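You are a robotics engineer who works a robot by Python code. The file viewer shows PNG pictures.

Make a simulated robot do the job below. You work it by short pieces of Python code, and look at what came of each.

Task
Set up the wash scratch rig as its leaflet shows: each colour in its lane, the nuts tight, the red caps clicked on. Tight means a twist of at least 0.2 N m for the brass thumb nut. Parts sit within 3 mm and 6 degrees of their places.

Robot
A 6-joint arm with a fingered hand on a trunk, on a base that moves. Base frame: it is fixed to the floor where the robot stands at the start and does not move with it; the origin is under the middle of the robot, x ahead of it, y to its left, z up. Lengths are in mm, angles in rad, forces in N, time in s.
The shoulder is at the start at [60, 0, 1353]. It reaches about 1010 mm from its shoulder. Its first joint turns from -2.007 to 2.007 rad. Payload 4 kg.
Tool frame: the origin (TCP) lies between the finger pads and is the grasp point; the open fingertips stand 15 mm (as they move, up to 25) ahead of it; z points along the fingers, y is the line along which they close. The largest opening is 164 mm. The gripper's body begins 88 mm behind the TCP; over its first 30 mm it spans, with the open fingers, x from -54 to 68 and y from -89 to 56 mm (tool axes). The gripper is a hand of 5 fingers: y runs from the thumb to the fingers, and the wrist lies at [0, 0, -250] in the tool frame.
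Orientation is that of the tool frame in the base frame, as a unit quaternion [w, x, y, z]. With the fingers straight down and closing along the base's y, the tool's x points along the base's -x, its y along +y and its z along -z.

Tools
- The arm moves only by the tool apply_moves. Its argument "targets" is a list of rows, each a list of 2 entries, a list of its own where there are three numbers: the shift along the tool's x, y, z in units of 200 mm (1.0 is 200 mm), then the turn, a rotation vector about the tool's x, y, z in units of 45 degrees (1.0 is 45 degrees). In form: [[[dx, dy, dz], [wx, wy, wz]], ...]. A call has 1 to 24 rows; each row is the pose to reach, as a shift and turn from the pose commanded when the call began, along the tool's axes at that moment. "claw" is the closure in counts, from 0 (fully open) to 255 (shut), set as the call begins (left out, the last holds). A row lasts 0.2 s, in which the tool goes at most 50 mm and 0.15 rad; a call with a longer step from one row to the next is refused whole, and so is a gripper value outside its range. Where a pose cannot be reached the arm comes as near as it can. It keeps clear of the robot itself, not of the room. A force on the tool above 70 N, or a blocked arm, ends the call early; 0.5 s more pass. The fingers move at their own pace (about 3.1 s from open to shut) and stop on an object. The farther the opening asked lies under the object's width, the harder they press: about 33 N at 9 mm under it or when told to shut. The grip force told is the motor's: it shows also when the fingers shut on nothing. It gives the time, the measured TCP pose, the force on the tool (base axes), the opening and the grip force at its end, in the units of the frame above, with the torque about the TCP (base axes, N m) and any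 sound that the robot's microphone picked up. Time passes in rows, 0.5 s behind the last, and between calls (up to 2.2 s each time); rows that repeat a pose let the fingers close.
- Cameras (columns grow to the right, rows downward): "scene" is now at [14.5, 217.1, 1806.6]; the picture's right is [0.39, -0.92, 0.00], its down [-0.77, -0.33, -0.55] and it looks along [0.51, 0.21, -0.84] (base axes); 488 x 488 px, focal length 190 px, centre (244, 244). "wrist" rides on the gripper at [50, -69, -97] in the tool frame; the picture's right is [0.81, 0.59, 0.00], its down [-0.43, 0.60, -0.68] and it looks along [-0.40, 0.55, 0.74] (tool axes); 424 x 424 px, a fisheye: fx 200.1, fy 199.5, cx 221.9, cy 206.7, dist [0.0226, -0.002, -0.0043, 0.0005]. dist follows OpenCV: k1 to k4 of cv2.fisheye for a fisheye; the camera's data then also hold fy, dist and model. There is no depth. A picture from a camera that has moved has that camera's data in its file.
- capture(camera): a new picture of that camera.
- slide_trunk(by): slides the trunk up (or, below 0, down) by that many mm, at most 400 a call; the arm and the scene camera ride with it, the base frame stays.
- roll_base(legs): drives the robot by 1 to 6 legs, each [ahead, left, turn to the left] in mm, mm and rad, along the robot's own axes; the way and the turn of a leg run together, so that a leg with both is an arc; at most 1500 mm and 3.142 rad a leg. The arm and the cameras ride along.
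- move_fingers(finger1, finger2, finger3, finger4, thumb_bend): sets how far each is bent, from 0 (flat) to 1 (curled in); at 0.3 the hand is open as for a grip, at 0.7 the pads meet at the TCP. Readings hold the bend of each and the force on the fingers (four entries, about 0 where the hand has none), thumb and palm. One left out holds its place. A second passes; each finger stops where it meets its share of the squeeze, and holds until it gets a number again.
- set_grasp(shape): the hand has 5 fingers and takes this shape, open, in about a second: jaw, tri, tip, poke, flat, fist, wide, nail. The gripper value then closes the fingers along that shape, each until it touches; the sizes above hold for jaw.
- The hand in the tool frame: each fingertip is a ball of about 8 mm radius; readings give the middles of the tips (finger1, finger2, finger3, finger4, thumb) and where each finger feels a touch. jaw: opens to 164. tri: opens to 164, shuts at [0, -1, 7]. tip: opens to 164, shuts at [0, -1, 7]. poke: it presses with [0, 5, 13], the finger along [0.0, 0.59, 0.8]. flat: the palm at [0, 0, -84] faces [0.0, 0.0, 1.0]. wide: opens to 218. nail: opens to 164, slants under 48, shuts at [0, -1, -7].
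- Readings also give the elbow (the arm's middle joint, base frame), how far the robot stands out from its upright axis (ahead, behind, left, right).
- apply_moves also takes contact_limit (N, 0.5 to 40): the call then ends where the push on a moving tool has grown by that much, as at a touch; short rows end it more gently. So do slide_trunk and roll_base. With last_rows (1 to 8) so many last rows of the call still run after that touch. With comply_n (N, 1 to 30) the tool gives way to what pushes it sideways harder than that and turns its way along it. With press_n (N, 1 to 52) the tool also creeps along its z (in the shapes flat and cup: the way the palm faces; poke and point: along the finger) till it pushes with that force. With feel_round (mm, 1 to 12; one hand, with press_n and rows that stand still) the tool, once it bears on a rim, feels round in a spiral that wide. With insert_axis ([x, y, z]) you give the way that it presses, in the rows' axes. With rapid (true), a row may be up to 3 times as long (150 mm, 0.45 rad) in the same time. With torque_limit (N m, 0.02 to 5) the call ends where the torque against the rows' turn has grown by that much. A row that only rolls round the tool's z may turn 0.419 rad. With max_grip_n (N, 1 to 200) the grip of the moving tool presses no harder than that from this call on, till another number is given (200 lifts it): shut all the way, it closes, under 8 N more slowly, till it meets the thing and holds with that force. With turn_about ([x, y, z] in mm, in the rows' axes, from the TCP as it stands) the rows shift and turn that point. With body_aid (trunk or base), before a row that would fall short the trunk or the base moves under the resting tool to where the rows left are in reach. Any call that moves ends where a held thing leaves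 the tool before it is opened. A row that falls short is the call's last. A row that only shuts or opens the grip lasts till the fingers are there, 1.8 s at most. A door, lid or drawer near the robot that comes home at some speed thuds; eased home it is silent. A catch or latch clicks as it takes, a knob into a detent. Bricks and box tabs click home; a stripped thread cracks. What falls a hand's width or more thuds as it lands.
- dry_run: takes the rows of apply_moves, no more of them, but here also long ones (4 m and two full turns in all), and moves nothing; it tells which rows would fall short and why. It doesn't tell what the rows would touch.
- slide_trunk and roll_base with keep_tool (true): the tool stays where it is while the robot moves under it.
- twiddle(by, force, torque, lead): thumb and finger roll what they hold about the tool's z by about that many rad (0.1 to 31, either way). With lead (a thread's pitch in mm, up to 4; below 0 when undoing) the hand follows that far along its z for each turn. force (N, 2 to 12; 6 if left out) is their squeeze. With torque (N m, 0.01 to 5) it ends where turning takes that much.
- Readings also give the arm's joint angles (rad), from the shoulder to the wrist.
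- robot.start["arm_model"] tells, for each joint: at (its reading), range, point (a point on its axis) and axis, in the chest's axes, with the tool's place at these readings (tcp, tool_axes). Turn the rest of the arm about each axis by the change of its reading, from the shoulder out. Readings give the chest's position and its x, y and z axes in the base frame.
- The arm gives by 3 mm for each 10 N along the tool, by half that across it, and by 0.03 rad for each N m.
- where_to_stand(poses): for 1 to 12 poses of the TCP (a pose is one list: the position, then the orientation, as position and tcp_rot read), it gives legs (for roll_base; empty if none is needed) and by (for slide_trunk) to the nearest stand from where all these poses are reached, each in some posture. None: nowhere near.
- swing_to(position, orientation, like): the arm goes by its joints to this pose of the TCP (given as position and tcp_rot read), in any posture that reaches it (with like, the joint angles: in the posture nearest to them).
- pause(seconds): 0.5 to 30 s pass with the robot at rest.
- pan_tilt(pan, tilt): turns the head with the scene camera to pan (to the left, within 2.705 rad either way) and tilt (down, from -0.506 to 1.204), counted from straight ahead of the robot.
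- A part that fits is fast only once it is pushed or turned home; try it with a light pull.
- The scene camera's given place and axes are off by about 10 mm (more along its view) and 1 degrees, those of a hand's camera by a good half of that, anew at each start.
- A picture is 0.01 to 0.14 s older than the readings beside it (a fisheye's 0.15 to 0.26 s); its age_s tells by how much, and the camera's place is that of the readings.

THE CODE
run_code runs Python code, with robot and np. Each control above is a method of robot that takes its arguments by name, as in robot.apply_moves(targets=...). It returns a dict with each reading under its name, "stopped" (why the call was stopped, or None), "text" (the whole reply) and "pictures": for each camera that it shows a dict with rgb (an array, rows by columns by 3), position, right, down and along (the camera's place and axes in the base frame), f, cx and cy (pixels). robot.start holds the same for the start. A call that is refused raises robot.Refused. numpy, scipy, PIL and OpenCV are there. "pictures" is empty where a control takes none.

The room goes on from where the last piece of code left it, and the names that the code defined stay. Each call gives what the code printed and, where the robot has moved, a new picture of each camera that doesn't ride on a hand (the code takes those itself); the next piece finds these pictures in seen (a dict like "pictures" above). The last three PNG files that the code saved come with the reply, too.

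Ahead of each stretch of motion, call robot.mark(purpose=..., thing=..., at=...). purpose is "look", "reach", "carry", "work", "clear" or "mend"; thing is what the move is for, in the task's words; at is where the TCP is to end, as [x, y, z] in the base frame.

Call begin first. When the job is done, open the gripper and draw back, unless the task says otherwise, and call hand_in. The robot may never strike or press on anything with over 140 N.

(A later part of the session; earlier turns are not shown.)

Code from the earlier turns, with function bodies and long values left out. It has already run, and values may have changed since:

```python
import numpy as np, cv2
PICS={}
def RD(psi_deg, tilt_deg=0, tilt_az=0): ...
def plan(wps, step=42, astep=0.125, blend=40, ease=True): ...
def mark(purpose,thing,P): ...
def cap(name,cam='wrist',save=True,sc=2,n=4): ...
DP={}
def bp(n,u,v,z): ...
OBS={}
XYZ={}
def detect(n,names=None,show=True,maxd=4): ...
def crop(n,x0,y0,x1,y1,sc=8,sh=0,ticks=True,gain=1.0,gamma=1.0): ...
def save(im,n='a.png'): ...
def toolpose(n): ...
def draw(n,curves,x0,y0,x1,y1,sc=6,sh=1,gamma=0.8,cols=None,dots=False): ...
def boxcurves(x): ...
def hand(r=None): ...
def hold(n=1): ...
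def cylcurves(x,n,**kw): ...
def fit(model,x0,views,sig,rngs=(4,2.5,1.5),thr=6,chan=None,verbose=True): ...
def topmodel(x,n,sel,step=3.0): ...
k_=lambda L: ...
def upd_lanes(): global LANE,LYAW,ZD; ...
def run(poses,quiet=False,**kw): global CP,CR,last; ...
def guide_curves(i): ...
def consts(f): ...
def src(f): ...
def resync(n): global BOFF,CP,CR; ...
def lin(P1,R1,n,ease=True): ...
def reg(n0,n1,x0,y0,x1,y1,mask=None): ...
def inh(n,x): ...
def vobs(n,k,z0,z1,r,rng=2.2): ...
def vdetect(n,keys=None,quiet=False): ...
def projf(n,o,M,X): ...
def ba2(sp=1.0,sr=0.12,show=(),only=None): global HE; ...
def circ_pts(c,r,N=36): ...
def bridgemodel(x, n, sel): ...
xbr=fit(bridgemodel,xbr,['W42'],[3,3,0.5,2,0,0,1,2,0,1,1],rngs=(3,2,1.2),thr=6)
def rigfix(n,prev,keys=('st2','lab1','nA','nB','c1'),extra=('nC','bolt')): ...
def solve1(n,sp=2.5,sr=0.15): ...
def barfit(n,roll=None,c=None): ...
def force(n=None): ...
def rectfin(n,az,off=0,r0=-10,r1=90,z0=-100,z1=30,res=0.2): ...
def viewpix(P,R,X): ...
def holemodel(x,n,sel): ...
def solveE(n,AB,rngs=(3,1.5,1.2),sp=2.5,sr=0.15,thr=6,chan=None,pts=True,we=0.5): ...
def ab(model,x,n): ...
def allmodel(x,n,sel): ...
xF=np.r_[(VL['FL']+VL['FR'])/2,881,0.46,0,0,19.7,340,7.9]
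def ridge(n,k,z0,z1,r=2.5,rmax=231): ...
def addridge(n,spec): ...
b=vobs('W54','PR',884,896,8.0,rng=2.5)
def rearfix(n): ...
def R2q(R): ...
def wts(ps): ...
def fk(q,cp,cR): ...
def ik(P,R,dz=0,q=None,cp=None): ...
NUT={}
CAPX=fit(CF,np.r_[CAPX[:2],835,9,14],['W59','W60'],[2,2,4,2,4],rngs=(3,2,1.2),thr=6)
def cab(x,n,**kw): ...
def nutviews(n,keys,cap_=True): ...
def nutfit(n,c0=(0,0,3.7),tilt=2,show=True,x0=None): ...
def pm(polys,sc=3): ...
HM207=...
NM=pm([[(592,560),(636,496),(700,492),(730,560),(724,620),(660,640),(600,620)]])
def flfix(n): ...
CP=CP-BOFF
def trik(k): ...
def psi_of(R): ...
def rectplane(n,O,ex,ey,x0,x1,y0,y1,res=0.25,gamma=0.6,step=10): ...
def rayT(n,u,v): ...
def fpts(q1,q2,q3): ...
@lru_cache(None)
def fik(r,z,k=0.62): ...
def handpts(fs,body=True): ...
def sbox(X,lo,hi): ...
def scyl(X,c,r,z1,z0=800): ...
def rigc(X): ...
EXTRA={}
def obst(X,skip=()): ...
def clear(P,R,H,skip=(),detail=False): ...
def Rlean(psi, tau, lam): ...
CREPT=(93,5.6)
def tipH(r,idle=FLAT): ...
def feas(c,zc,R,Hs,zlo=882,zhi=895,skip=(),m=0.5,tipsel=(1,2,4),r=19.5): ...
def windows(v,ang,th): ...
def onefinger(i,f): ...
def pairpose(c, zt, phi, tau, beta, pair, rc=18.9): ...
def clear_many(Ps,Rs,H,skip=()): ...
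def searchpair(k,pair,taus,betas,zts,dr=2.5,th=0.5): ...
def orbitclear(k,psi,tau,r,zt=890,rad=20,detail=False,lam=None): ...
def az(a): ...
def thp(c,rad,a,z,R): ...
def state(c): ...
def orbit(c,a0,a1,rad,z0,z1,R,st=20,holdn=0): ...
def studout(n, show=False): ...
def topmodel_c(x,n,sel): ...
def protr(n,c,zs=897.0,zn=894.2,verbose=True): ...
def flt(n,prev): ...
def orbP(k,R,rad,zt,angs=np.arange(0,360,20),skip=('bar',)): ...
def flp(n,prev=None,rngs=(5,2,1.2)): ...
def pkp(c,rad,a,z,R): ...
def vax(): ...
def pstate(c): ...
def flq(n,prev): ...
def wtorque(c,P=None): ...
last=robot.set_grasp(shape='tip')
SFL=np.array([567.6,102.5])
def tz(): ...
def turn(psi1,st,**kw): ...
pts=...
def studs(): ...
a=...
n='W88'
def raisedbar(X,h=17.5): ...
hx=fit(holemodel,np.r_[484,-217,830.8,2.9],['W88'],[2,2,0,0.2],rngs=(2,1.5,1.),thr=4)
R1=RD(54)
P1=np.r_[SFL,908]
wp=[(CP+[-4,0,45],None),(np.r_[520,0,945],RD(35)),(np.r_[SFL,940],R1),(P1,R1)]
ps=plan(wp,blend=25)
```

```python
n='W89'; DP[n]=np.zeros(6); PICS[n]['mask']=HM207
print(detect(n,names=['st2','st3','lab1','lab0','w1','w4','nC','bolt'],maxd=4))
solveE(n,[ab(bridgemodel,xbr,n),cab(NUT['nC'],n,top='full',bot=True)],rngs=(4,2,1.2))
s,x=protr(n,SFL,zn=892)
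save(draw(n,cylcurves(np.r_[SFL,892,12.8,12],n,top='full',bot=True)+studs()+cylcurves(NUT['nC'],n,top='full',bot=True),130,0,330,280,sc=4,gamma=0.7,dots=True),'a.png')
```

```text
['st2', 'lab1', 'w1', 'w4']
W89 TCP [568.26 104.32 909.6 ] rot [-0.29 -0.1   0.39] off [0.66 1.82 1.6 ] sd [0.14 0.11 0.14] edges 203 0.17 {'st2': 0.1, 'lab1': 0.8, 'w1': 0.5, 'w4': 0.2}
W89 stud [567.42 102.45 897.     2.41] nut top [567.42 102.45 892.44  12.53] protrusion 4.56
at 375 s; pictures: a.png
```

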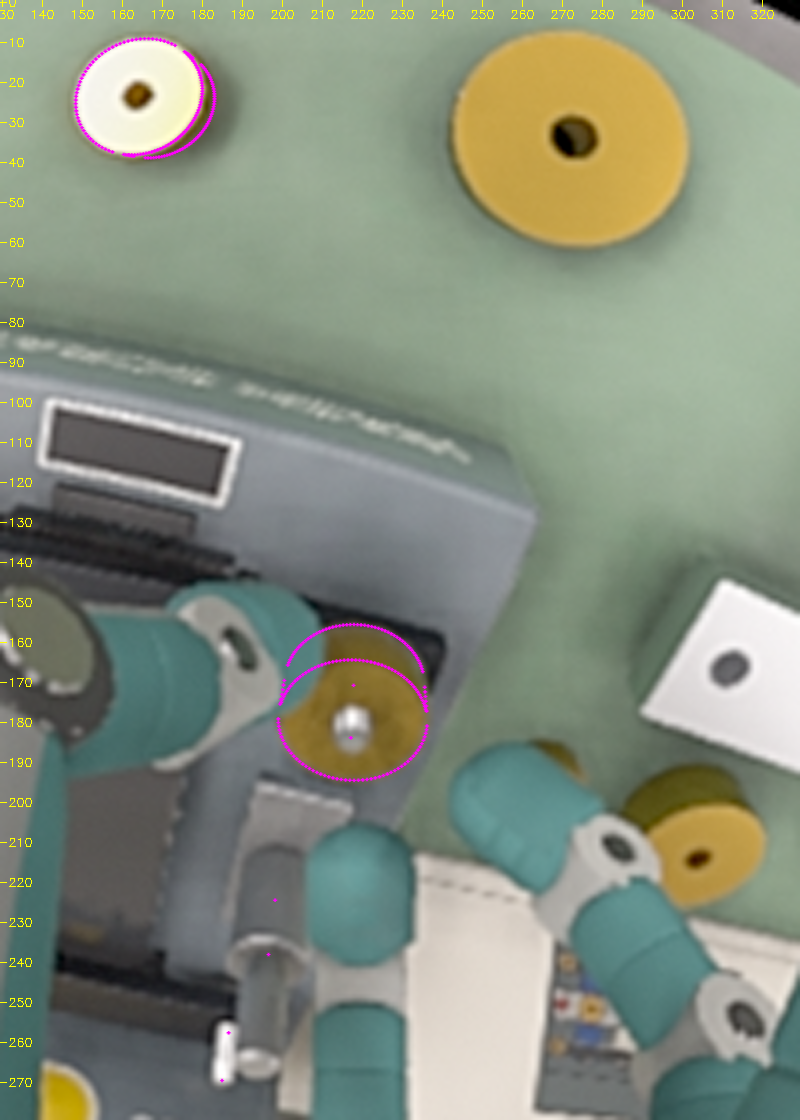

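```python
cap('W90',save=False); n='W90'; DP[n]=DP['W89'].copy(); PICS[n]['mask']=HM207
print(PICS['W89']['poss'],PICS['W90']['poss'],PICS['W89']['sd'],PICS['W89'].get('age_s'))
print(detect(n,names=['st2','st3','lab1','lab0','w1','w4','nC','bolt'],maxd=4))
solveE(n,[ab(bridgemodel,xbr,n),cab(NUT['nC'],n,top='full',bot=True)],rngs=(4,2,1.2))
print(PICS['W86']['tcp'],toolpose('W86')[0])
```

```text
[array([ 381. ,  313.4, 1005.2]), array([ 381. ,  313.4, 1005.2]), array([ 381. ,  313.4, 1005.2]), array([ 381. ,  313.4, 1005.2])] [array([ 381. ,  313.4, 1005.2]), array([ 381. ,  313.4, 1005.2]), array([ 381. ,  313.4, 1005.2]), array([ 381. ,  313.4, 1005.2])] 1.21447460944184 0.221
['st2', 'lab1', 'w1', 'w4']
W90 TCP [568.24 104.33 909.61] rot [-0.29 -0.1   0.4 ] off [0.64 1.83 1.61] sd [0.14 0.11 0.14] edges 206 0.18 {'st2': 0.2, 'lab1': 0.7, 'w1': 0.5, 'w4': 0.3}
[567.82 101.95 908.1 ] [568.02 101.57 907.91]
at 375 s; pictures: none, as the robot has not moved
```

```python
resync('W90')
run(lin(np.r_[567.5,102.5,897.5],RD(54),3),contact_limit=4)
cap('W91',save=False); n='W91'; DP[n]=np.zeros(6); PICS[n]['mask']=HM207
print(detect(n,names=['st2','st3','lab1','lab0','w1','w4','nC','bolt'],maxd=4))
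solveE(n,[ab(bridgemodel,xbr,n),cab(NUT['nC'],n,top='full',bot=True)],rngs=(4,2,1.2))
s,x=protr(n,SFL,zn=892)
```

```text
resync [568.24 104.33 909.61] BOFF [-0.95  0.26 -3.01]
t 375.7  pos [567.51 102.6  896.3 ] err [ 0.01  0.1  -1.2 ] rerr [ 0.16  0.03 -0.27] F [-0.26  0.74  0.3 ] Tq [ 0.03  0.01 -0.01] w 31.6 gf 0.1
   ['touch: [-, -, -, -, [-4.8, -24.8, 16.0]]']
['st2', 'lab1', 'w1', 'w4']
W91 TCP [568.24 101.88 897.32] rot [ 0.   -0.11 -0.22] off [ 0.74 -0.62 -0.18] sd [0.12 0.1  0.14] edges 201 0.17 {'st2': 0.1, 'lab1': 0.9, 'w1': 0.4, 'w4': 0.2}
W91 stud [567.72 102.55 897.     2.41] nut top [567.72 102.55 892.41  12.68] protrusion 4.59
at 376 s; pictures: scene
```

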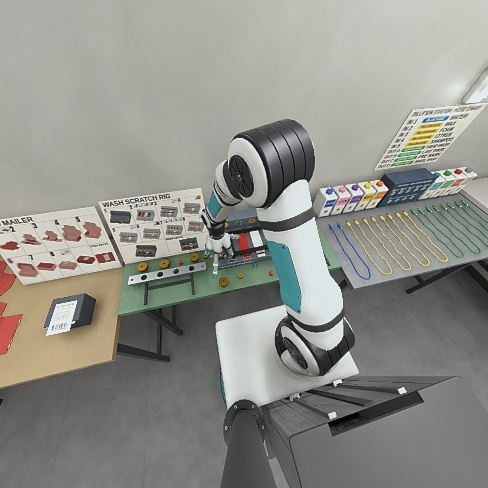

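```python
resync('W91')
PF=np.r_[567.7,102.55,896.0]
run(lin(PF,RD(54),1)+[(PF,RD(54))]*2,claw=255,max_grip_n=25)
hand(); print(last['touch'])
turn(80,9); print('tz',tz())
turn(150,14); print('tz',tz()); hand()
cap('W92',sc=3)
```

```text
resync [568.24 101.88 897.32] BOFF [-0.73  0.72 -1.02]
t 376.8  pos [567.24 101.36 894.5 ] err [-0.46 -1.19 -1.5 ] rerr [ 0.06  0.1  -0.27] F [-0.32 -1.32  1.4 ] Tq [-0.05  0.02 -0.02] w 23.9 gf 25.4
   ['mean force: [-0.23, -1.13, 3.82]', 'touch: [-, [8.1, 12.1, 6.6], [-7.5, 10.1, 5.9], -, [0.0, -13.3, 6.4]]']
tips [[108.5, -35.5, -6.2], [11.7, 15.9, 6.6], [-11.2, 15.2, 6.5], [-108.5, -35.2, -7.2], [0.3, -17.5, 6.9]] bend [0.1, 0.65, 0.65, 0.1, 0.64] ff [0.2, 11.3, 11.9, 0.0, 21.8, 0.1]
[None, [8.1, 12.1, 6.6], [-7.5, 10.1, 5.9], None, [0.0, -13.3, 6.4]]
t 377.9  pos [567.69 101.33 894.2 ] err [-0.01 -1.22 -1.8 ] rerr [0.15 0.07 0.19] F [ 0.93 -1.37  3.2 ] Tq [-0.04 -0.   -0.04] w 24.0 gf 24.3
   ['touch: [-, [7.0, 11.8, 6.3], [-8.1, 10.9, 6.2], -, [0.4, -13.9, 6.0]]']
tz -0.04
t 379.5  pos [568.66 101.8  894.  ] err [ 0.96 -0.75 -2.  ] rerr [0.08 0.14 0.08] F [4.08 3.16 0.9 ] Tq [ 0.03 -0.02 -0.05] w 23.9 gf 24.5
   ['touch: [-, [7.8, 12.5, 6.1], [-7.0, 11.0, 5.2], -, [0.9, -12.2, 4.5]]']
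tz -0.05
tips [[89.2, -28.2, 4.9], [11.6, 16.3, 6.1], [-11.1, 14.8, 5.5], [-89.4, -29.1, 4.6], [0.4, -17.1, 4.8]] bend [0.27, 0.65, 0.65, 0.27, 0.64] ff [0.0, 14.7, 14.7, 0.0, 23.3, 0.0]
at 379 s; pictures: scene, W92.png
```

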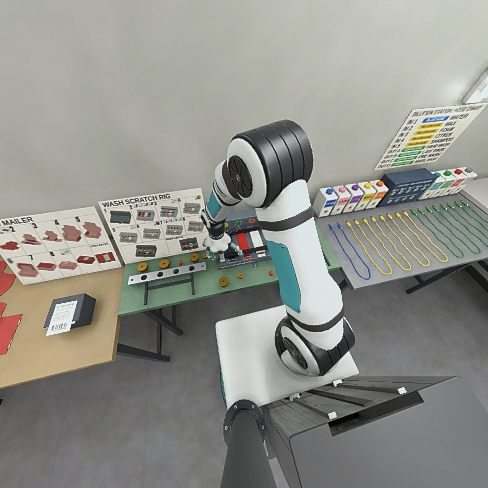

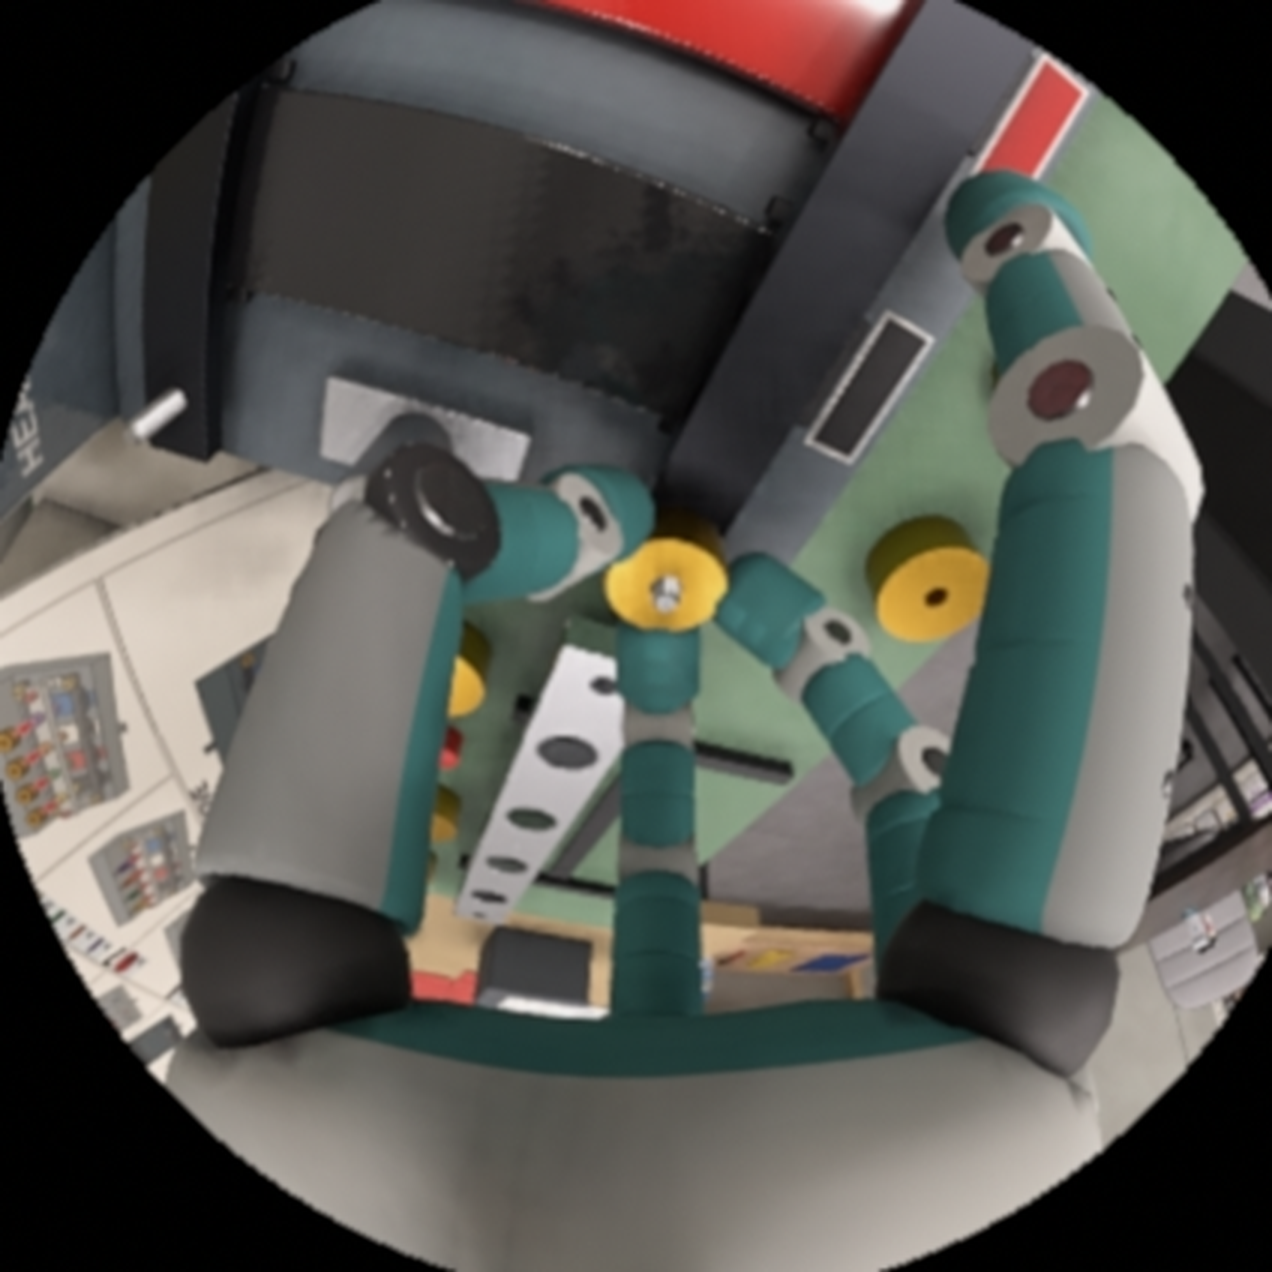

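```python
cap('S31',cam='scene',save=False)
save(np.hstack([crop('S30',205,225,295,275,sc=9,gamma=0.7),crop('S31',205,225,295,275,sc=9,gamma=0.7)]),'a.png')
def barh(n,h):
    x=xF.copy(); x[2]=880.5
    C=boxcurves(x); out=[]
    for c in C:
        c=c.copy(); c[:,2]+=(75.5-c[:,1])/283*h; out.append(c)
    return out
n='W92'; DP[n]=np.zeros(6); PICS[n]['mask']=NM
print(detect(n,names=['w4','bh0','bh1','lab1'],maxd=4))
solveE(n,[ab(bridgemodel,xbr,n)],rngs=(4,2,1.2))
save(draw(n,barh(n,0)+barh(n,13),200,0,380,200,sc=6,gamma=0.5,dots=True),'b.png')
```

```text
['w4']
W92 TCP [568.65 103.57 895.43] rot [ 0.14  0.14 -0.06] off [ 0.95  1.02 -0.57] sd [0.25 0.33 0.4 ] edges 306 0.2 {'w4': 0.4}
at 379 s; pictures: a.png, b.png
```

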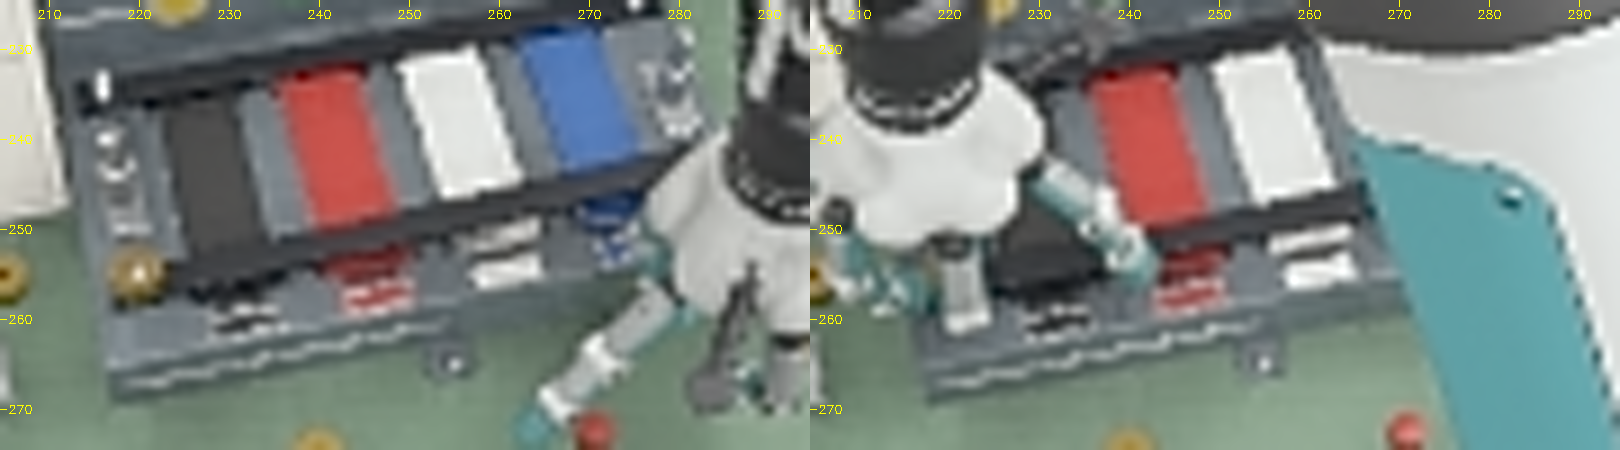

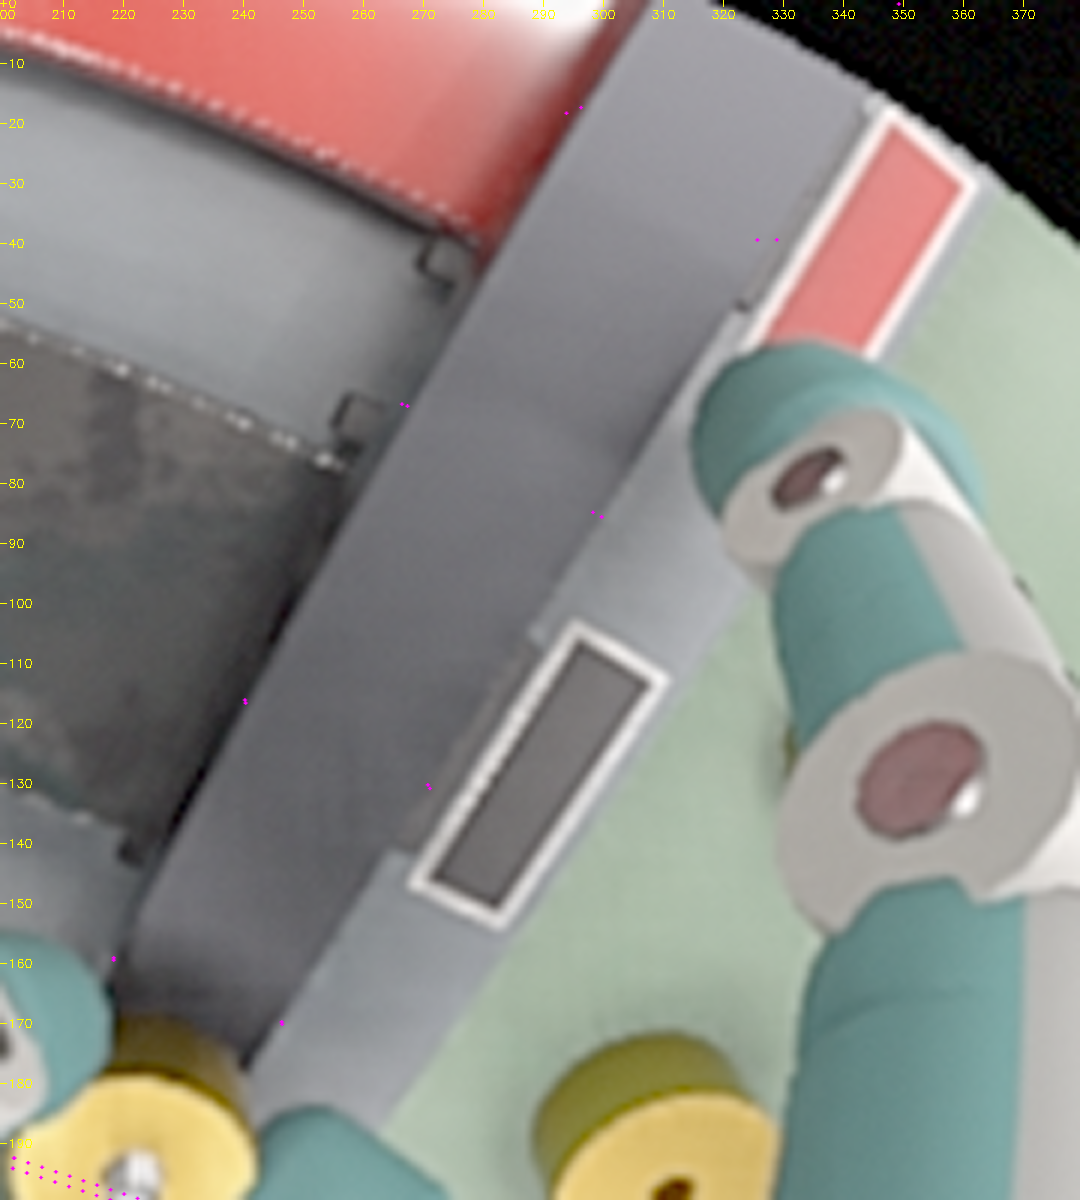

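```python
def wedge(n):
    g=PICS[n]['f32'].mean(2); out=[]
    for c in range(254,261):
        col=g[240:251,c]; hi=col[:3].mean(); k=col.argmin(); lo=col[k]
        out.append(240+((col[:k+1]-lo)/(hi-lo)).clip(0,1.05).sum()+ (c-257)*0.15)
    return np.mean(out)
print([(k,PICS[k]['position'].round(1).tolist(),round(wedge(k),2)) for k in PICS if k[0]=='S'][-6:])
def stroke(p0,p1,g=25,st=20,openc=210,**kw):
    run(hold(2),claw=openc,quiet=True)
    turn(p0,22,quiet=True)
    run(hold(2),claw=255,max_grip_n=g,quiet=True)
    r=turn(p1,st,**kw); return r
for i in range(2):
    stroke(54,150,g=15); cap('S%d'%(32+i),cam='scene',save=False); print('tz',tz(),wedge('S%d'%(32+i)),PICS['S%d'%(32+i)]['position'])
```

```text
Traceback (most recent call last):
  File "code199", line 7, in <module>
    print([(k,PICS[k]['position'].round(1).tolist(),round(wedge(k),2)) for k in PICS if k[0]=='S'][-6:])
                                                          ~~~~~^^^
  File "code199", line 2, in wedge
    g=PICS[n]['f32'].mean(2); out=[]
      ~~~~~~~^^^^^^^
KeyError: 'f32'
at 379 s; pictures: none, as the robot has not moved
```

```python
print([(k,PICS[k]['position'].round(1).tolist(),round(wedge(k),2)) for k in PICS if k[0]=='S' and 'f32' in PICS[k]][-6:])
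def stroke(p0,p1,g=25,st=20,openc=210,**kw):
    run(hold(2),claw=openc,quiet=True)
    turn(p0,22,quiet=True)
    run(hold(2),claw=255,max_grip_n=g,quiet=True)
    r=turn(p1,st,**kw); return r
for i in range(2):
    stroke(54,150,g=15); cap('S%d'%(32+i),cam='scene',save=False); print('tz',tz(),wedge('S%d'%(32+i)),PICS['S%d'%(32+i)]['position'])
save(np.hstack([crop('S32',225,225,275,265,sc=14,gamma=0.7),crop('S33',225,225,275,265,sc=14,gamma=0.7)]),'a.png')
```

```text
[('S30', [33.6, 132.1, 1644.8], np.float32(246.58)), ('S31', [33.2, 134.7, 1644.5], np.float32(247.11))]
t 385.3  pos [568.69 102.24 893.8 ] err [ 0.99 -0.31 -2.2 ] rerr [ 0.16  0.28 -0.  ] F [ 2.37 -1.29 -1.1 ] Tq [-0.02  0.01 -0.07] w 27.9 gf 14.8
   ['touch: [-, [7.7, 12.0, 5.2], [-7.8, 11.4, 4.5], -, [0.1, -13.3, 5.4]]']
tz -0.07 247.49121 [  33.5  134.  1644.6]
t 390.2  pos [569.22 102.16 894.4 ] err [ 1.52 -0.39 -1.6 ] rerr [0.08 0.14 0.16] F [3.24 0.17 0.2 ] Tq [-0.02 -0.03 -0.11] w 28.0 gf 14.3
   ['touch: [-, [7.8, 10.9, 6.2], [-8.7, 11.5, 4.8], -, [1.7, -13.3, 4.9]]']
tz -0.11 247.83162 [  33.7  134.4 1644.6]
at 390 s; pictures: scene, a.png
```

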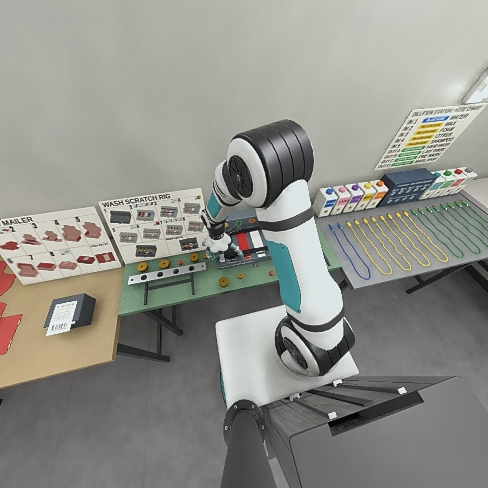

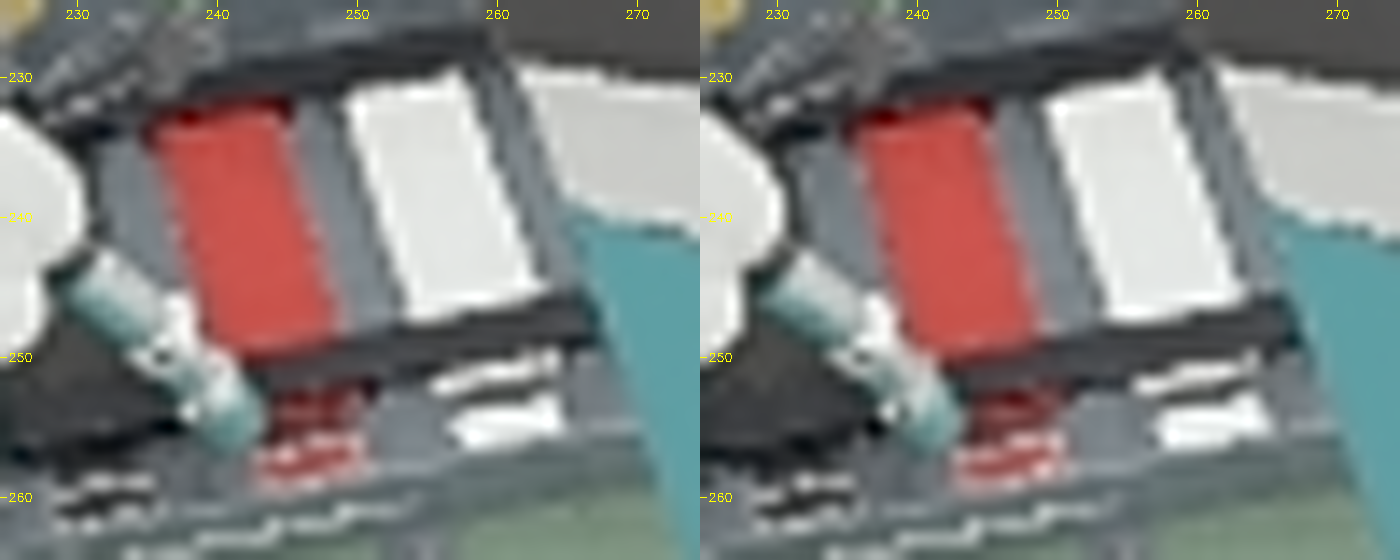

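```python
stroke(54,150,g=15); cap('S34',cam='scene',save=False); print('tz',tz(),wedge('S34'),PICS['S34']['position'])
def wedge2(n):
    g=PICS[n]['f32'].mean(2); return [round(float(g[a:b,c0:c1].sum()/1000),2) for a,b,c0,c1 in [(244,249,254,261),(249,254,256,263),(254,259,257,264),(227,233,250,256)]]
for k in ['S30','S31','S32','S33','S34']: print(k,wedge2(k))
```

```text
t 395.2  pos [569.79 106.25 895.4 ] err [ 2.09  3.7  -0.6 ] rerr [0.33 0.09 0.16] F [ 3.45 11.32  0.2 ] Tq [ 0.03  0.03 -0.03] w 27.0 gf 15.3
   ['touch: [-, [5.8, 13.6, 5.4], [-6.0, 7.9, 4.2], -, [1.5, -13.2, 5.1]]']
tz -0.03 247.55894 [  32.3  136.4 1644.4]
S30 [4.51, 2.87, 4.54, 3.39]
S31 [5.28, 3.44, 5.21, 3.25]
S32 [5.79, 3.21, 5.36, 3.31]
S33 [6.22, 3.06, 5.43, 3.21]
S34 [5.91, 3.04, 5.42, 3.21]
at 395 s; pictures: scene
```

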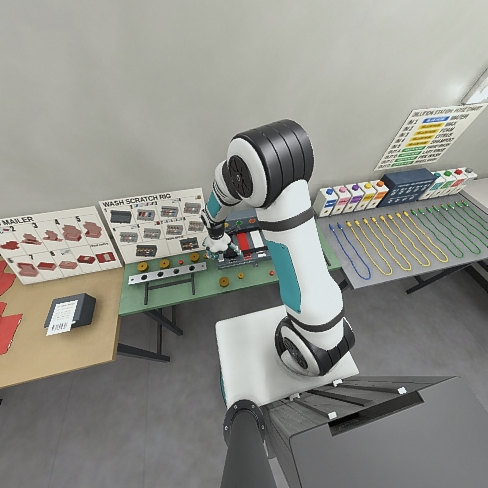

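```python
run(hold(2),claw=207)
cap('S35',cam='scene',save=False); print(wedge('S35'),wedge2('S35'),PICS['S35']['position'])
cap('W93',save=False); n='W93'; DP[n]=DP['W92'].copy(); PICS[n]['mask']=HM207
print(detect(n,names=['w4','lab1'],maxd=4))
solveE(n,[ab(bridgemodel,xbr,n)],rngs=(4,2,1.2))
save(np.hstack([crop('W92',235,0,375,130,sc=6,gamma=0.5),crop('W93',235,0,375,130,sc=6,gamma=0.5)]),'b.png')
s,x=protr(n,SFL,zn=893)
```

```text
t 396.6  pos [569.53 105.23 895.4 ] err [ 1.83  2.68 -0.6 ] rerr [0.33 0.09 0.16] F [ 0.87  0.3  -0.1 ] Tq [ 0.02  0.02 -0.01] w 30.4 gf 0.0
   ['mean force: [-1.05, 5.55, 0.44]', 'touch: [-, [8.5, 13.4, 6.4], [-7.8, 7.6, 3.3], -, [-0.5, -12.0, 4.5]]']
247.69856 [6.06, 3.15, 5.41, 3.37] [  33.1  134.  1644.6]
['w4']
W93 TCP [569.86 105.72 895.7 ] rot [ 0.6  -0.02  0.34] off [ 2.16  3.17 -0.3 ] sd [0.25 0.36 0.41] edges 288 0.18 {'w4': 0.6}
W93 stud [567.4  103.38 897.     1.91] nut top [567.39 103.38 892.96  12.76] protrusion 4.04
at 397 s; pictures: scene, b.png
```

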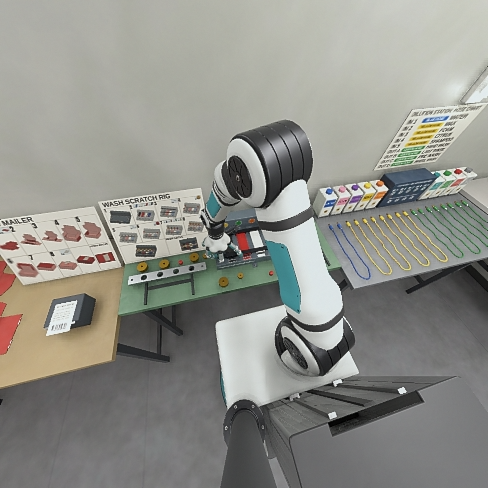

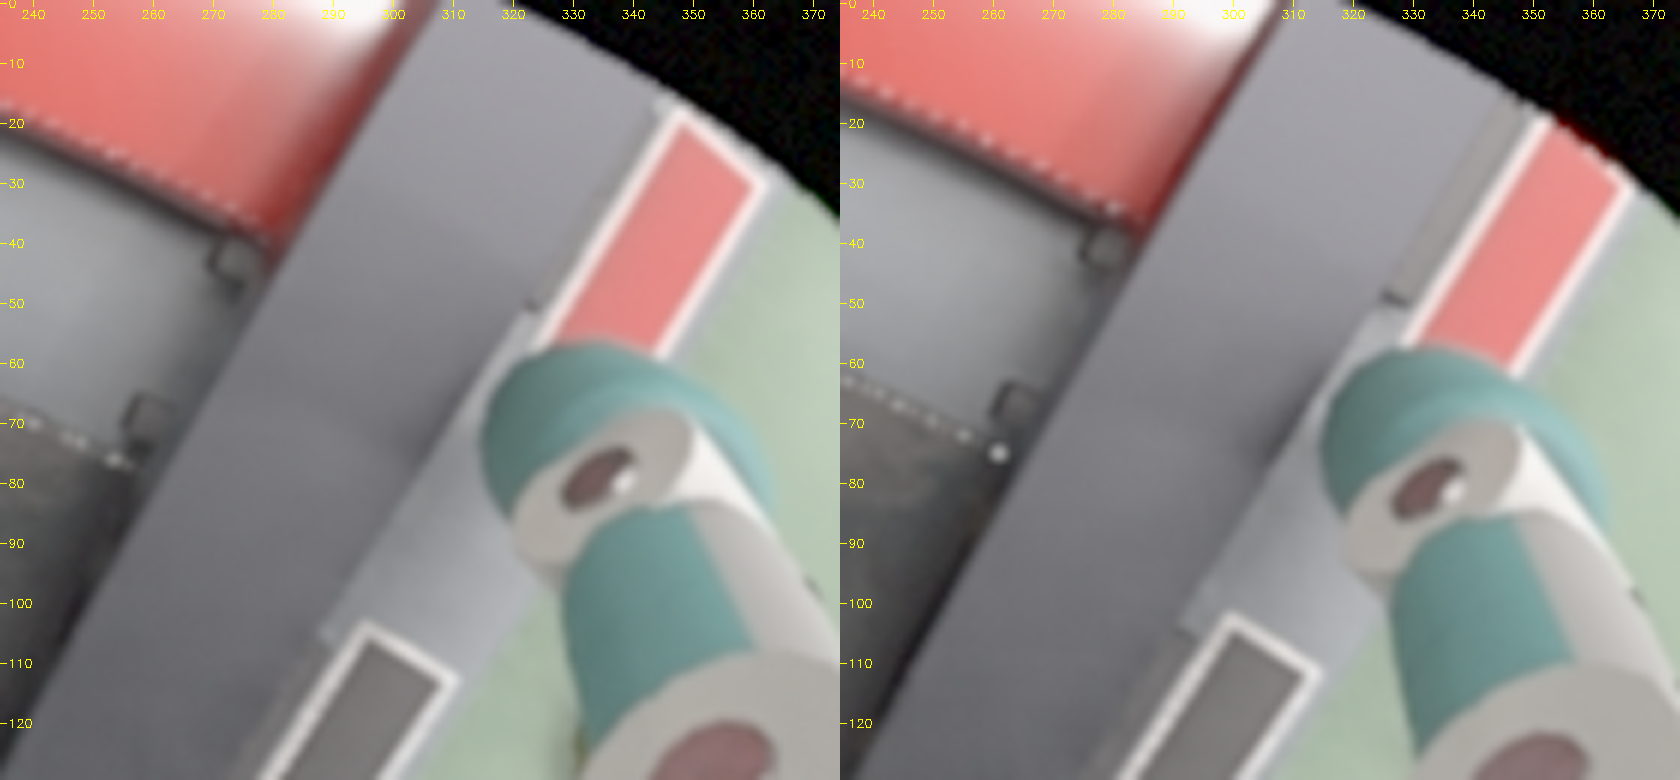

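```python
EXTRA.pop('rbar')
c=NUT['nA'][:2]; src(EXTRA['rack'])
for psi in(-20,-10,-5,0,5,10,15,20):
  for tau in(0,1.5):
    R=Rlean(psi,tau,180); P=np.r_[c,828.7]-R@np.array([0,0,6.2])
    print(psi,tau,clear(P,R,tipH(22),skip=('table',),detail=10),clear(P,R,tipH(18,CREPT),skip=('table',),detail=10))
```

```text
8: sbox X (430, -400, 800) (720, -300, 829) () 
-20 0 {'deck': (-7.3, 'f2M')} {'deck': (-4.9, 'f2M'), 'rack': (2.0, 'f4D')}
-20 1.5 {'deck': (-6.1, 'f2M')} {'deck': (-3.3, 'f2M'), 'rack': (1.9, 'f4D')}
-10 0 {'deck': (-4.5, 'f2M'), 'c1': (7.8, 'f1D'), 'rack': (8.5, 'f4D')} {'deck': (-2.4, 'f2M'), 'c1': (-2.4, 'f1D'), 'rack': (-7.4, 'f4D')}
-10 1.5 {'deck': (-3.2, 'f2M'), 'c1': (7.4, 'f1D'), 'rack': (7.1, 'f4D')} {'deck': (-1.0, 'f2M'), 'c1': (-2.4, 'f1D'), 'rack': (-7.4, 'f4D')}
-5 0 {'deck': (-2.8, 'f2M'), 'c1': (5.9, 'f1D'), 'rack': (8.4, 'f4D')} {'deck': (-0.6, 'f2M'), 'c1': (-6.2, 'f1D'), 'rack': (-8.0, 'f4D')}
-5 1.5 {'deck': (-1.3, 'f2M'), 'c1': (5.3, 'f1D'), 'rack': (7.2, 'f4D')} {'deck': (0.8, 'f2M'), 'c1': (-6.2, 'f1D'), 'rack': (-9.0, 'f4D')}
0 0 {'deck': (-0.7, 'f2M'), 'c1': (6.7, 'f1D'), 'rack': (8.4, 'f4D')} {'deck': (1.6, 'f2M'), 'c1': (-4.4, 'f1D'), 'rack': (-8.0, 'f4D')}
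0 1.5 {'deck': (0.8, 'f2M'), 'c1': (6.0, 'f1D'), 'rack': (7.4, 'f4D')} {'deck': (2.9, 'f2M'), 'c1': (-4.4, 'f1D'), 'rack': (-8.8, 'f4D')}
5 0 {'deck': (1.9, 'f2M'), 'rack': (8.4, 'f4D')} {'deck': (4.0, 'f3M'), 'c1': (1.5, 'f1D'), 'rack': (-8.0, 'f4D')}
5 1.5 {'deck': (3.3, 'f2M'), 'c1': (10.0, 'f1D'), 'rack': (7.7, 'f4D')} {'deck': (5.0, 'f3M'), 'c1': (1.5, 'f1D'), 'rack': (-8.5, 'f4D')}
10 0 {'deck': (-0.7, 'f3M'), 'rack': (8.4, 'f4D')} {'deck': (0.1, 'f3M'), 'c1': (8.9, 'f1D'), 'rack': (-8.0, 'f4D')}
10 1.5 {'deck': (-0.0, 'f3M'), 'rack': (8.0, 'f4D')} {'deck': (1.2, 'f3M'), 'c1': (8.9, 'f1D'), 'rack': (-8.3, 'f4D')}
15 0 {'deck': (-4.8, 'f3M'), 'rack': (8.4, 'f4D')} {'deck': (-3.2, 'f3M'), 'rack': (-8.0, 'f4D')}
15 1.5 {'deck': (-3.9, 'f3M'), 'rack': (8.2, 'f4D')} {'deck': (-1.8, 'f3M'), 'rack': (-8.1, 'f4D')}
20 0 {'deck': (-7.1, 'f3M'), 'rack': (8.4, 'f4D')} {'deck': (-4.7, 'f3M'), 'rack': (-8.0, 'f4D')}
20 1.5 {'deck': (-5.9, 'f3M'), 'rack': (8.5, 'f4D')} {'deck': (-3.1, 'f3M'), 'rack': (-7.9, 'f4D')}
at 397 s; pictures: none, as the robot has not moved
```

```python
RA=Rlean(5,1.5,180); cA=NUT['nA'][:2]; PA=np.r_[cA,828.7]-RA@np.array([0,0,6.2])
wp=[(np.r_[CP[:2],950],None),(np.r_[500,-150,945],RA),(PA+[0,0,60],RA),(PA+[0,0,26],RA)]
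ps=plan(wp,blend=25,astep=0.14)
print(len(ps),min(clear(P,R,tipH(22),skip=('nutFL','bar')) for P,R in ps))
n0=[i for i,(P,R) in enumerate(ps) if P[2]>935][0]+1
mark('clear','brass thumb nut',[*CP[:2],945])
run(ps[:n0],quiet=True)
mark('reach','brass thumb nut',PA)
run(ps[n0:])
cap('W94',sc=3)
```

```text
24 9.90388102185091
t 403.0  pos [ 482.24 -217.22  859.1 ] err [-1.6  -0.22 -1.8 ] rerr [ 0.22  0.29 -0.06] F [0.41 0.11 0.2 ] Tq [-0.03  0.02 -0.01] w 31.6 gf 0.1
at 403 s; pictures: scene, W94.png
```

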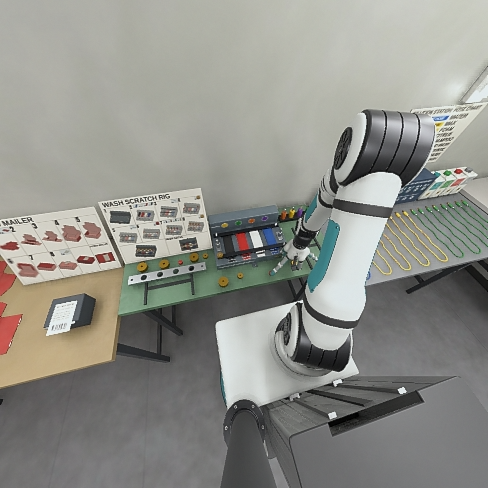

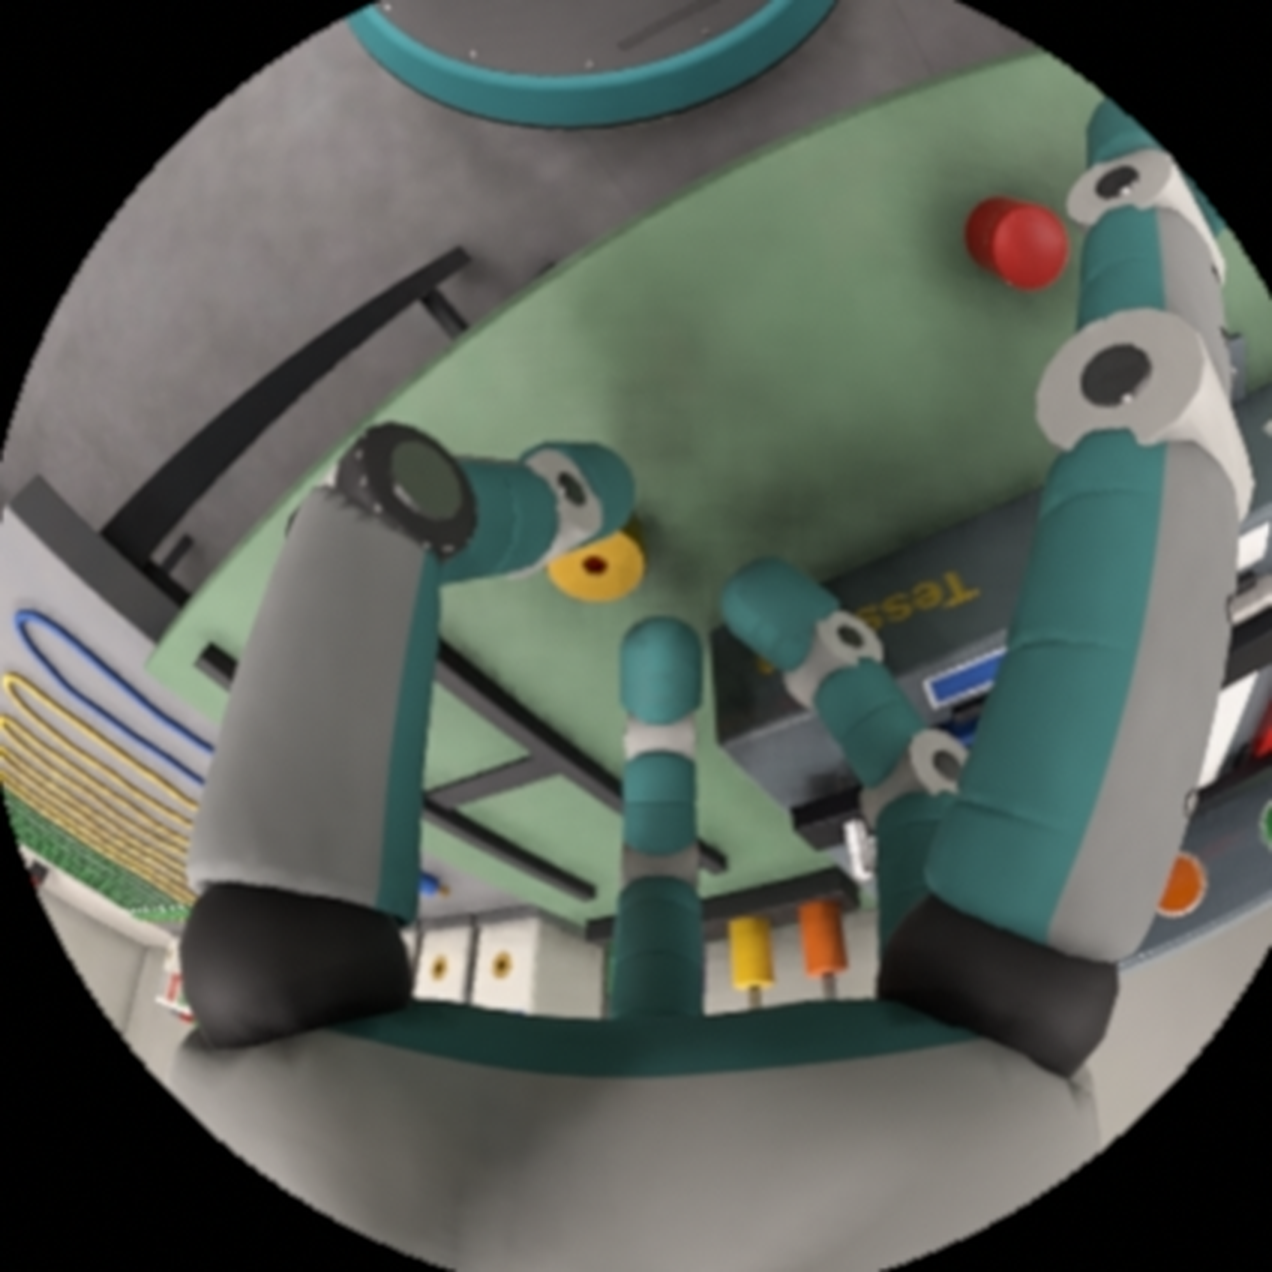

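```python
n='W94'; DP[n]=np.zeros(6); PICS[n]['mask']=HM207
print(detect(n,names=['c1','lab3','st0'],maxd=6))
solveE(n,[cab(CAPX,n,top='full',bot=True)],rngs=(4,2,1.2))
for z in (825,831,837,843): print(z,bp('W88',192,186.3,z),bp(n,198,188.2,z))
save(draw(n,cylcurves(NUT['nA'],n,top='full',bot=True)+cylcurves(CAPX,n,top='full',bot=True)+studs()+barh(n,0),150,50,370,310,sc=5,gamma=0.8,dots=True),'a.png')
cap('S36',cam='scene',save=False)
save(crop('S36',250,220,320,290,sc=14,gamma=0.7),'b.png')
```

```text
['lab3', 'c1']
W94 TCP [ 484.01 -217.93  855.73] rot [0.05 0.21 0.29] off [ 0.17 -0.93 -5.17] sd [0.28 0.17 0.33] edges 96 0.18 {'lab3': 8.5, 'c1': 2.9}
825 [ 486.89 -219.36  825.  ] [ 489.44 -241.24  825.  ]
831 [ 483.65 -215.62  831.  ] [ 485.71 -237.98  831.  ]
837 [ 480.42 -211.89  837.  ] [ 481.98 -234.72  837.  ]
843 [ 477.18 -208.15  843.  ] [ 478.24 -231.45  843.  ]
at 403 s; pictures: a.png, b.png
```

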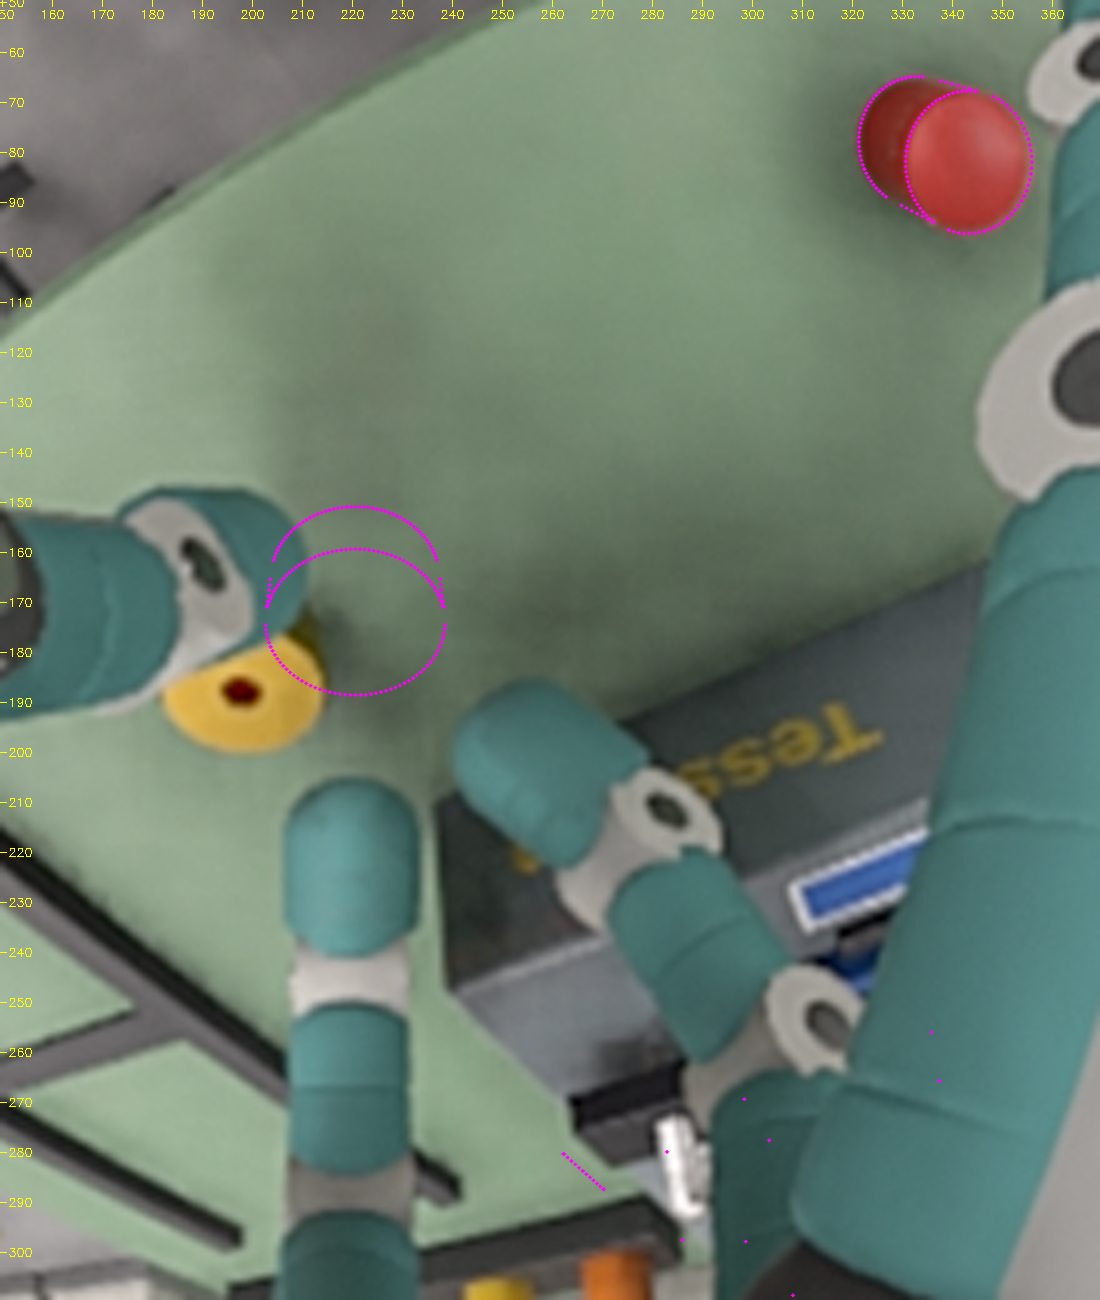

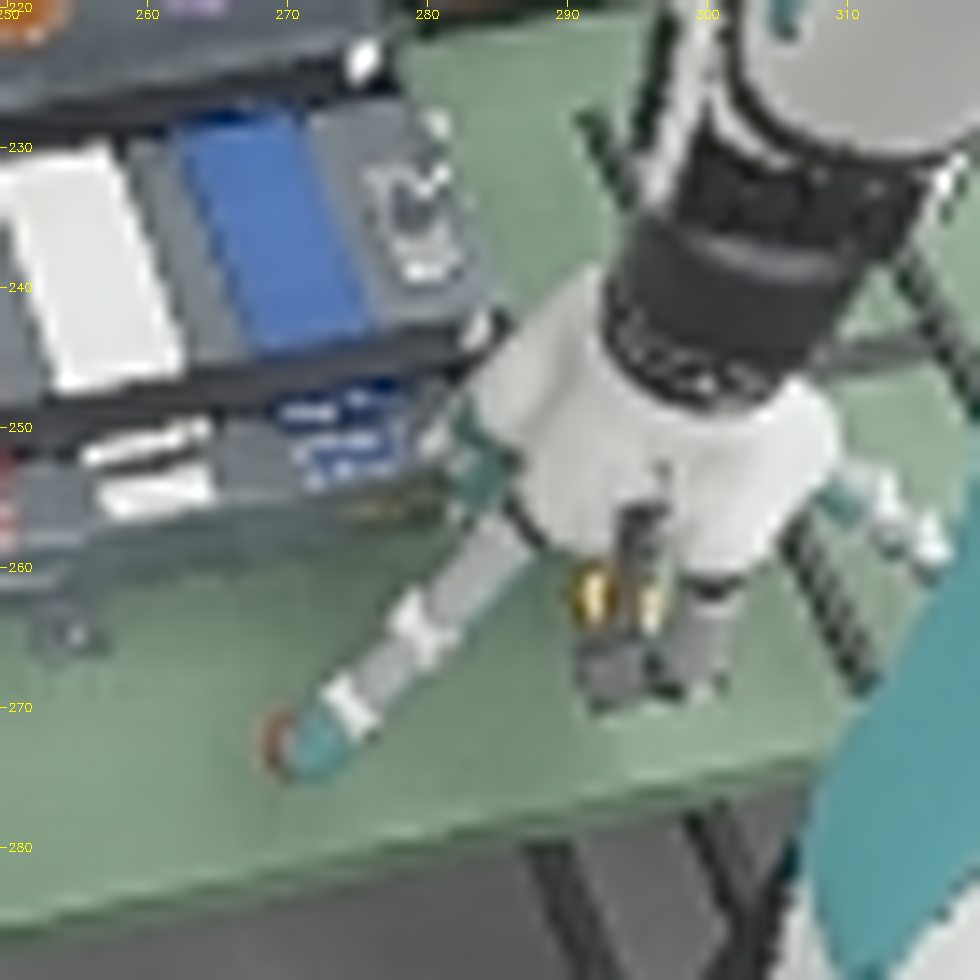

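```python
OBS['c1'].pop('W94',None); OBS['c1'].pop('W88',None)
print(XYZ['lab3'],XYZ['st0'],XYZ['pO'],XYZ['pY'],XYZ['Rfr'] if 'Rfr' in XYZ else None)
DP[n]=np.zeros(6)
def rigbox():
    c=np.array([630.4,-52.4]); a=np.radians(0.46); Rm=np.array([[np.cos(a),-np.sin(a)],[np.sin(a),np.cos(a)]])
    f=lambda x,y,z: np.r_[c+Rm@[x,y],z]
    L=lambda p,q: np.linspace(p,q,40)
    return [L(f(-97.5,-179,865),f(-97.5,179,865)),L(f(-97.5,-179,820),f(-97.5,179,820)),L(f(-97.5,-179,820),f(-97.5,-179,865)),L(f(-97.5,-179,865),f(100,-179,865))]
pts=[np.array([XYZ[k]]) for k in ['lab3','pO','pY','st0','st1']]
a=draw(n,cylcurves(NUT['nA'],n,top='full',bot=True)+cylcurves(CAPX,n,top='full',bot=True)+studs()+barh(n,0)+rigbox()+pts,170,50,424,340,sc=4,gamma=0.8,dots=True).copy()
DP['W88s']=DP['W88'].copy(); DP['W88']=np.zeros(6)
b=draw('W88',cylcurves(NUT['nA'],'W88',top='full',bot=True)+cylcurves(CAPX,'W88',top='full',bot=True)+studs()+barh(n,0)+rigbox()+pts,170,50,424,340,sc=4,gamma=0.8,dots=True).copy()
save(a,'a.png'); save(b,'b.png'); print(PICS[n]['age_s'],PICS[n]['read']['text'])
```

```text
Traceback (most recent call last):
  File "code206", line 2, in <module>
    print(XYZ['lab3'],XYZ['st0'],XYZ['pO'],XYZ['pY'],XYZ['Rfr'] if 'Rfr' in XYZ else None)
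                                 ~~~^^^^^^
KeyError: 'pO'
at 403 s; pictures: none, as the robot has not moved
```

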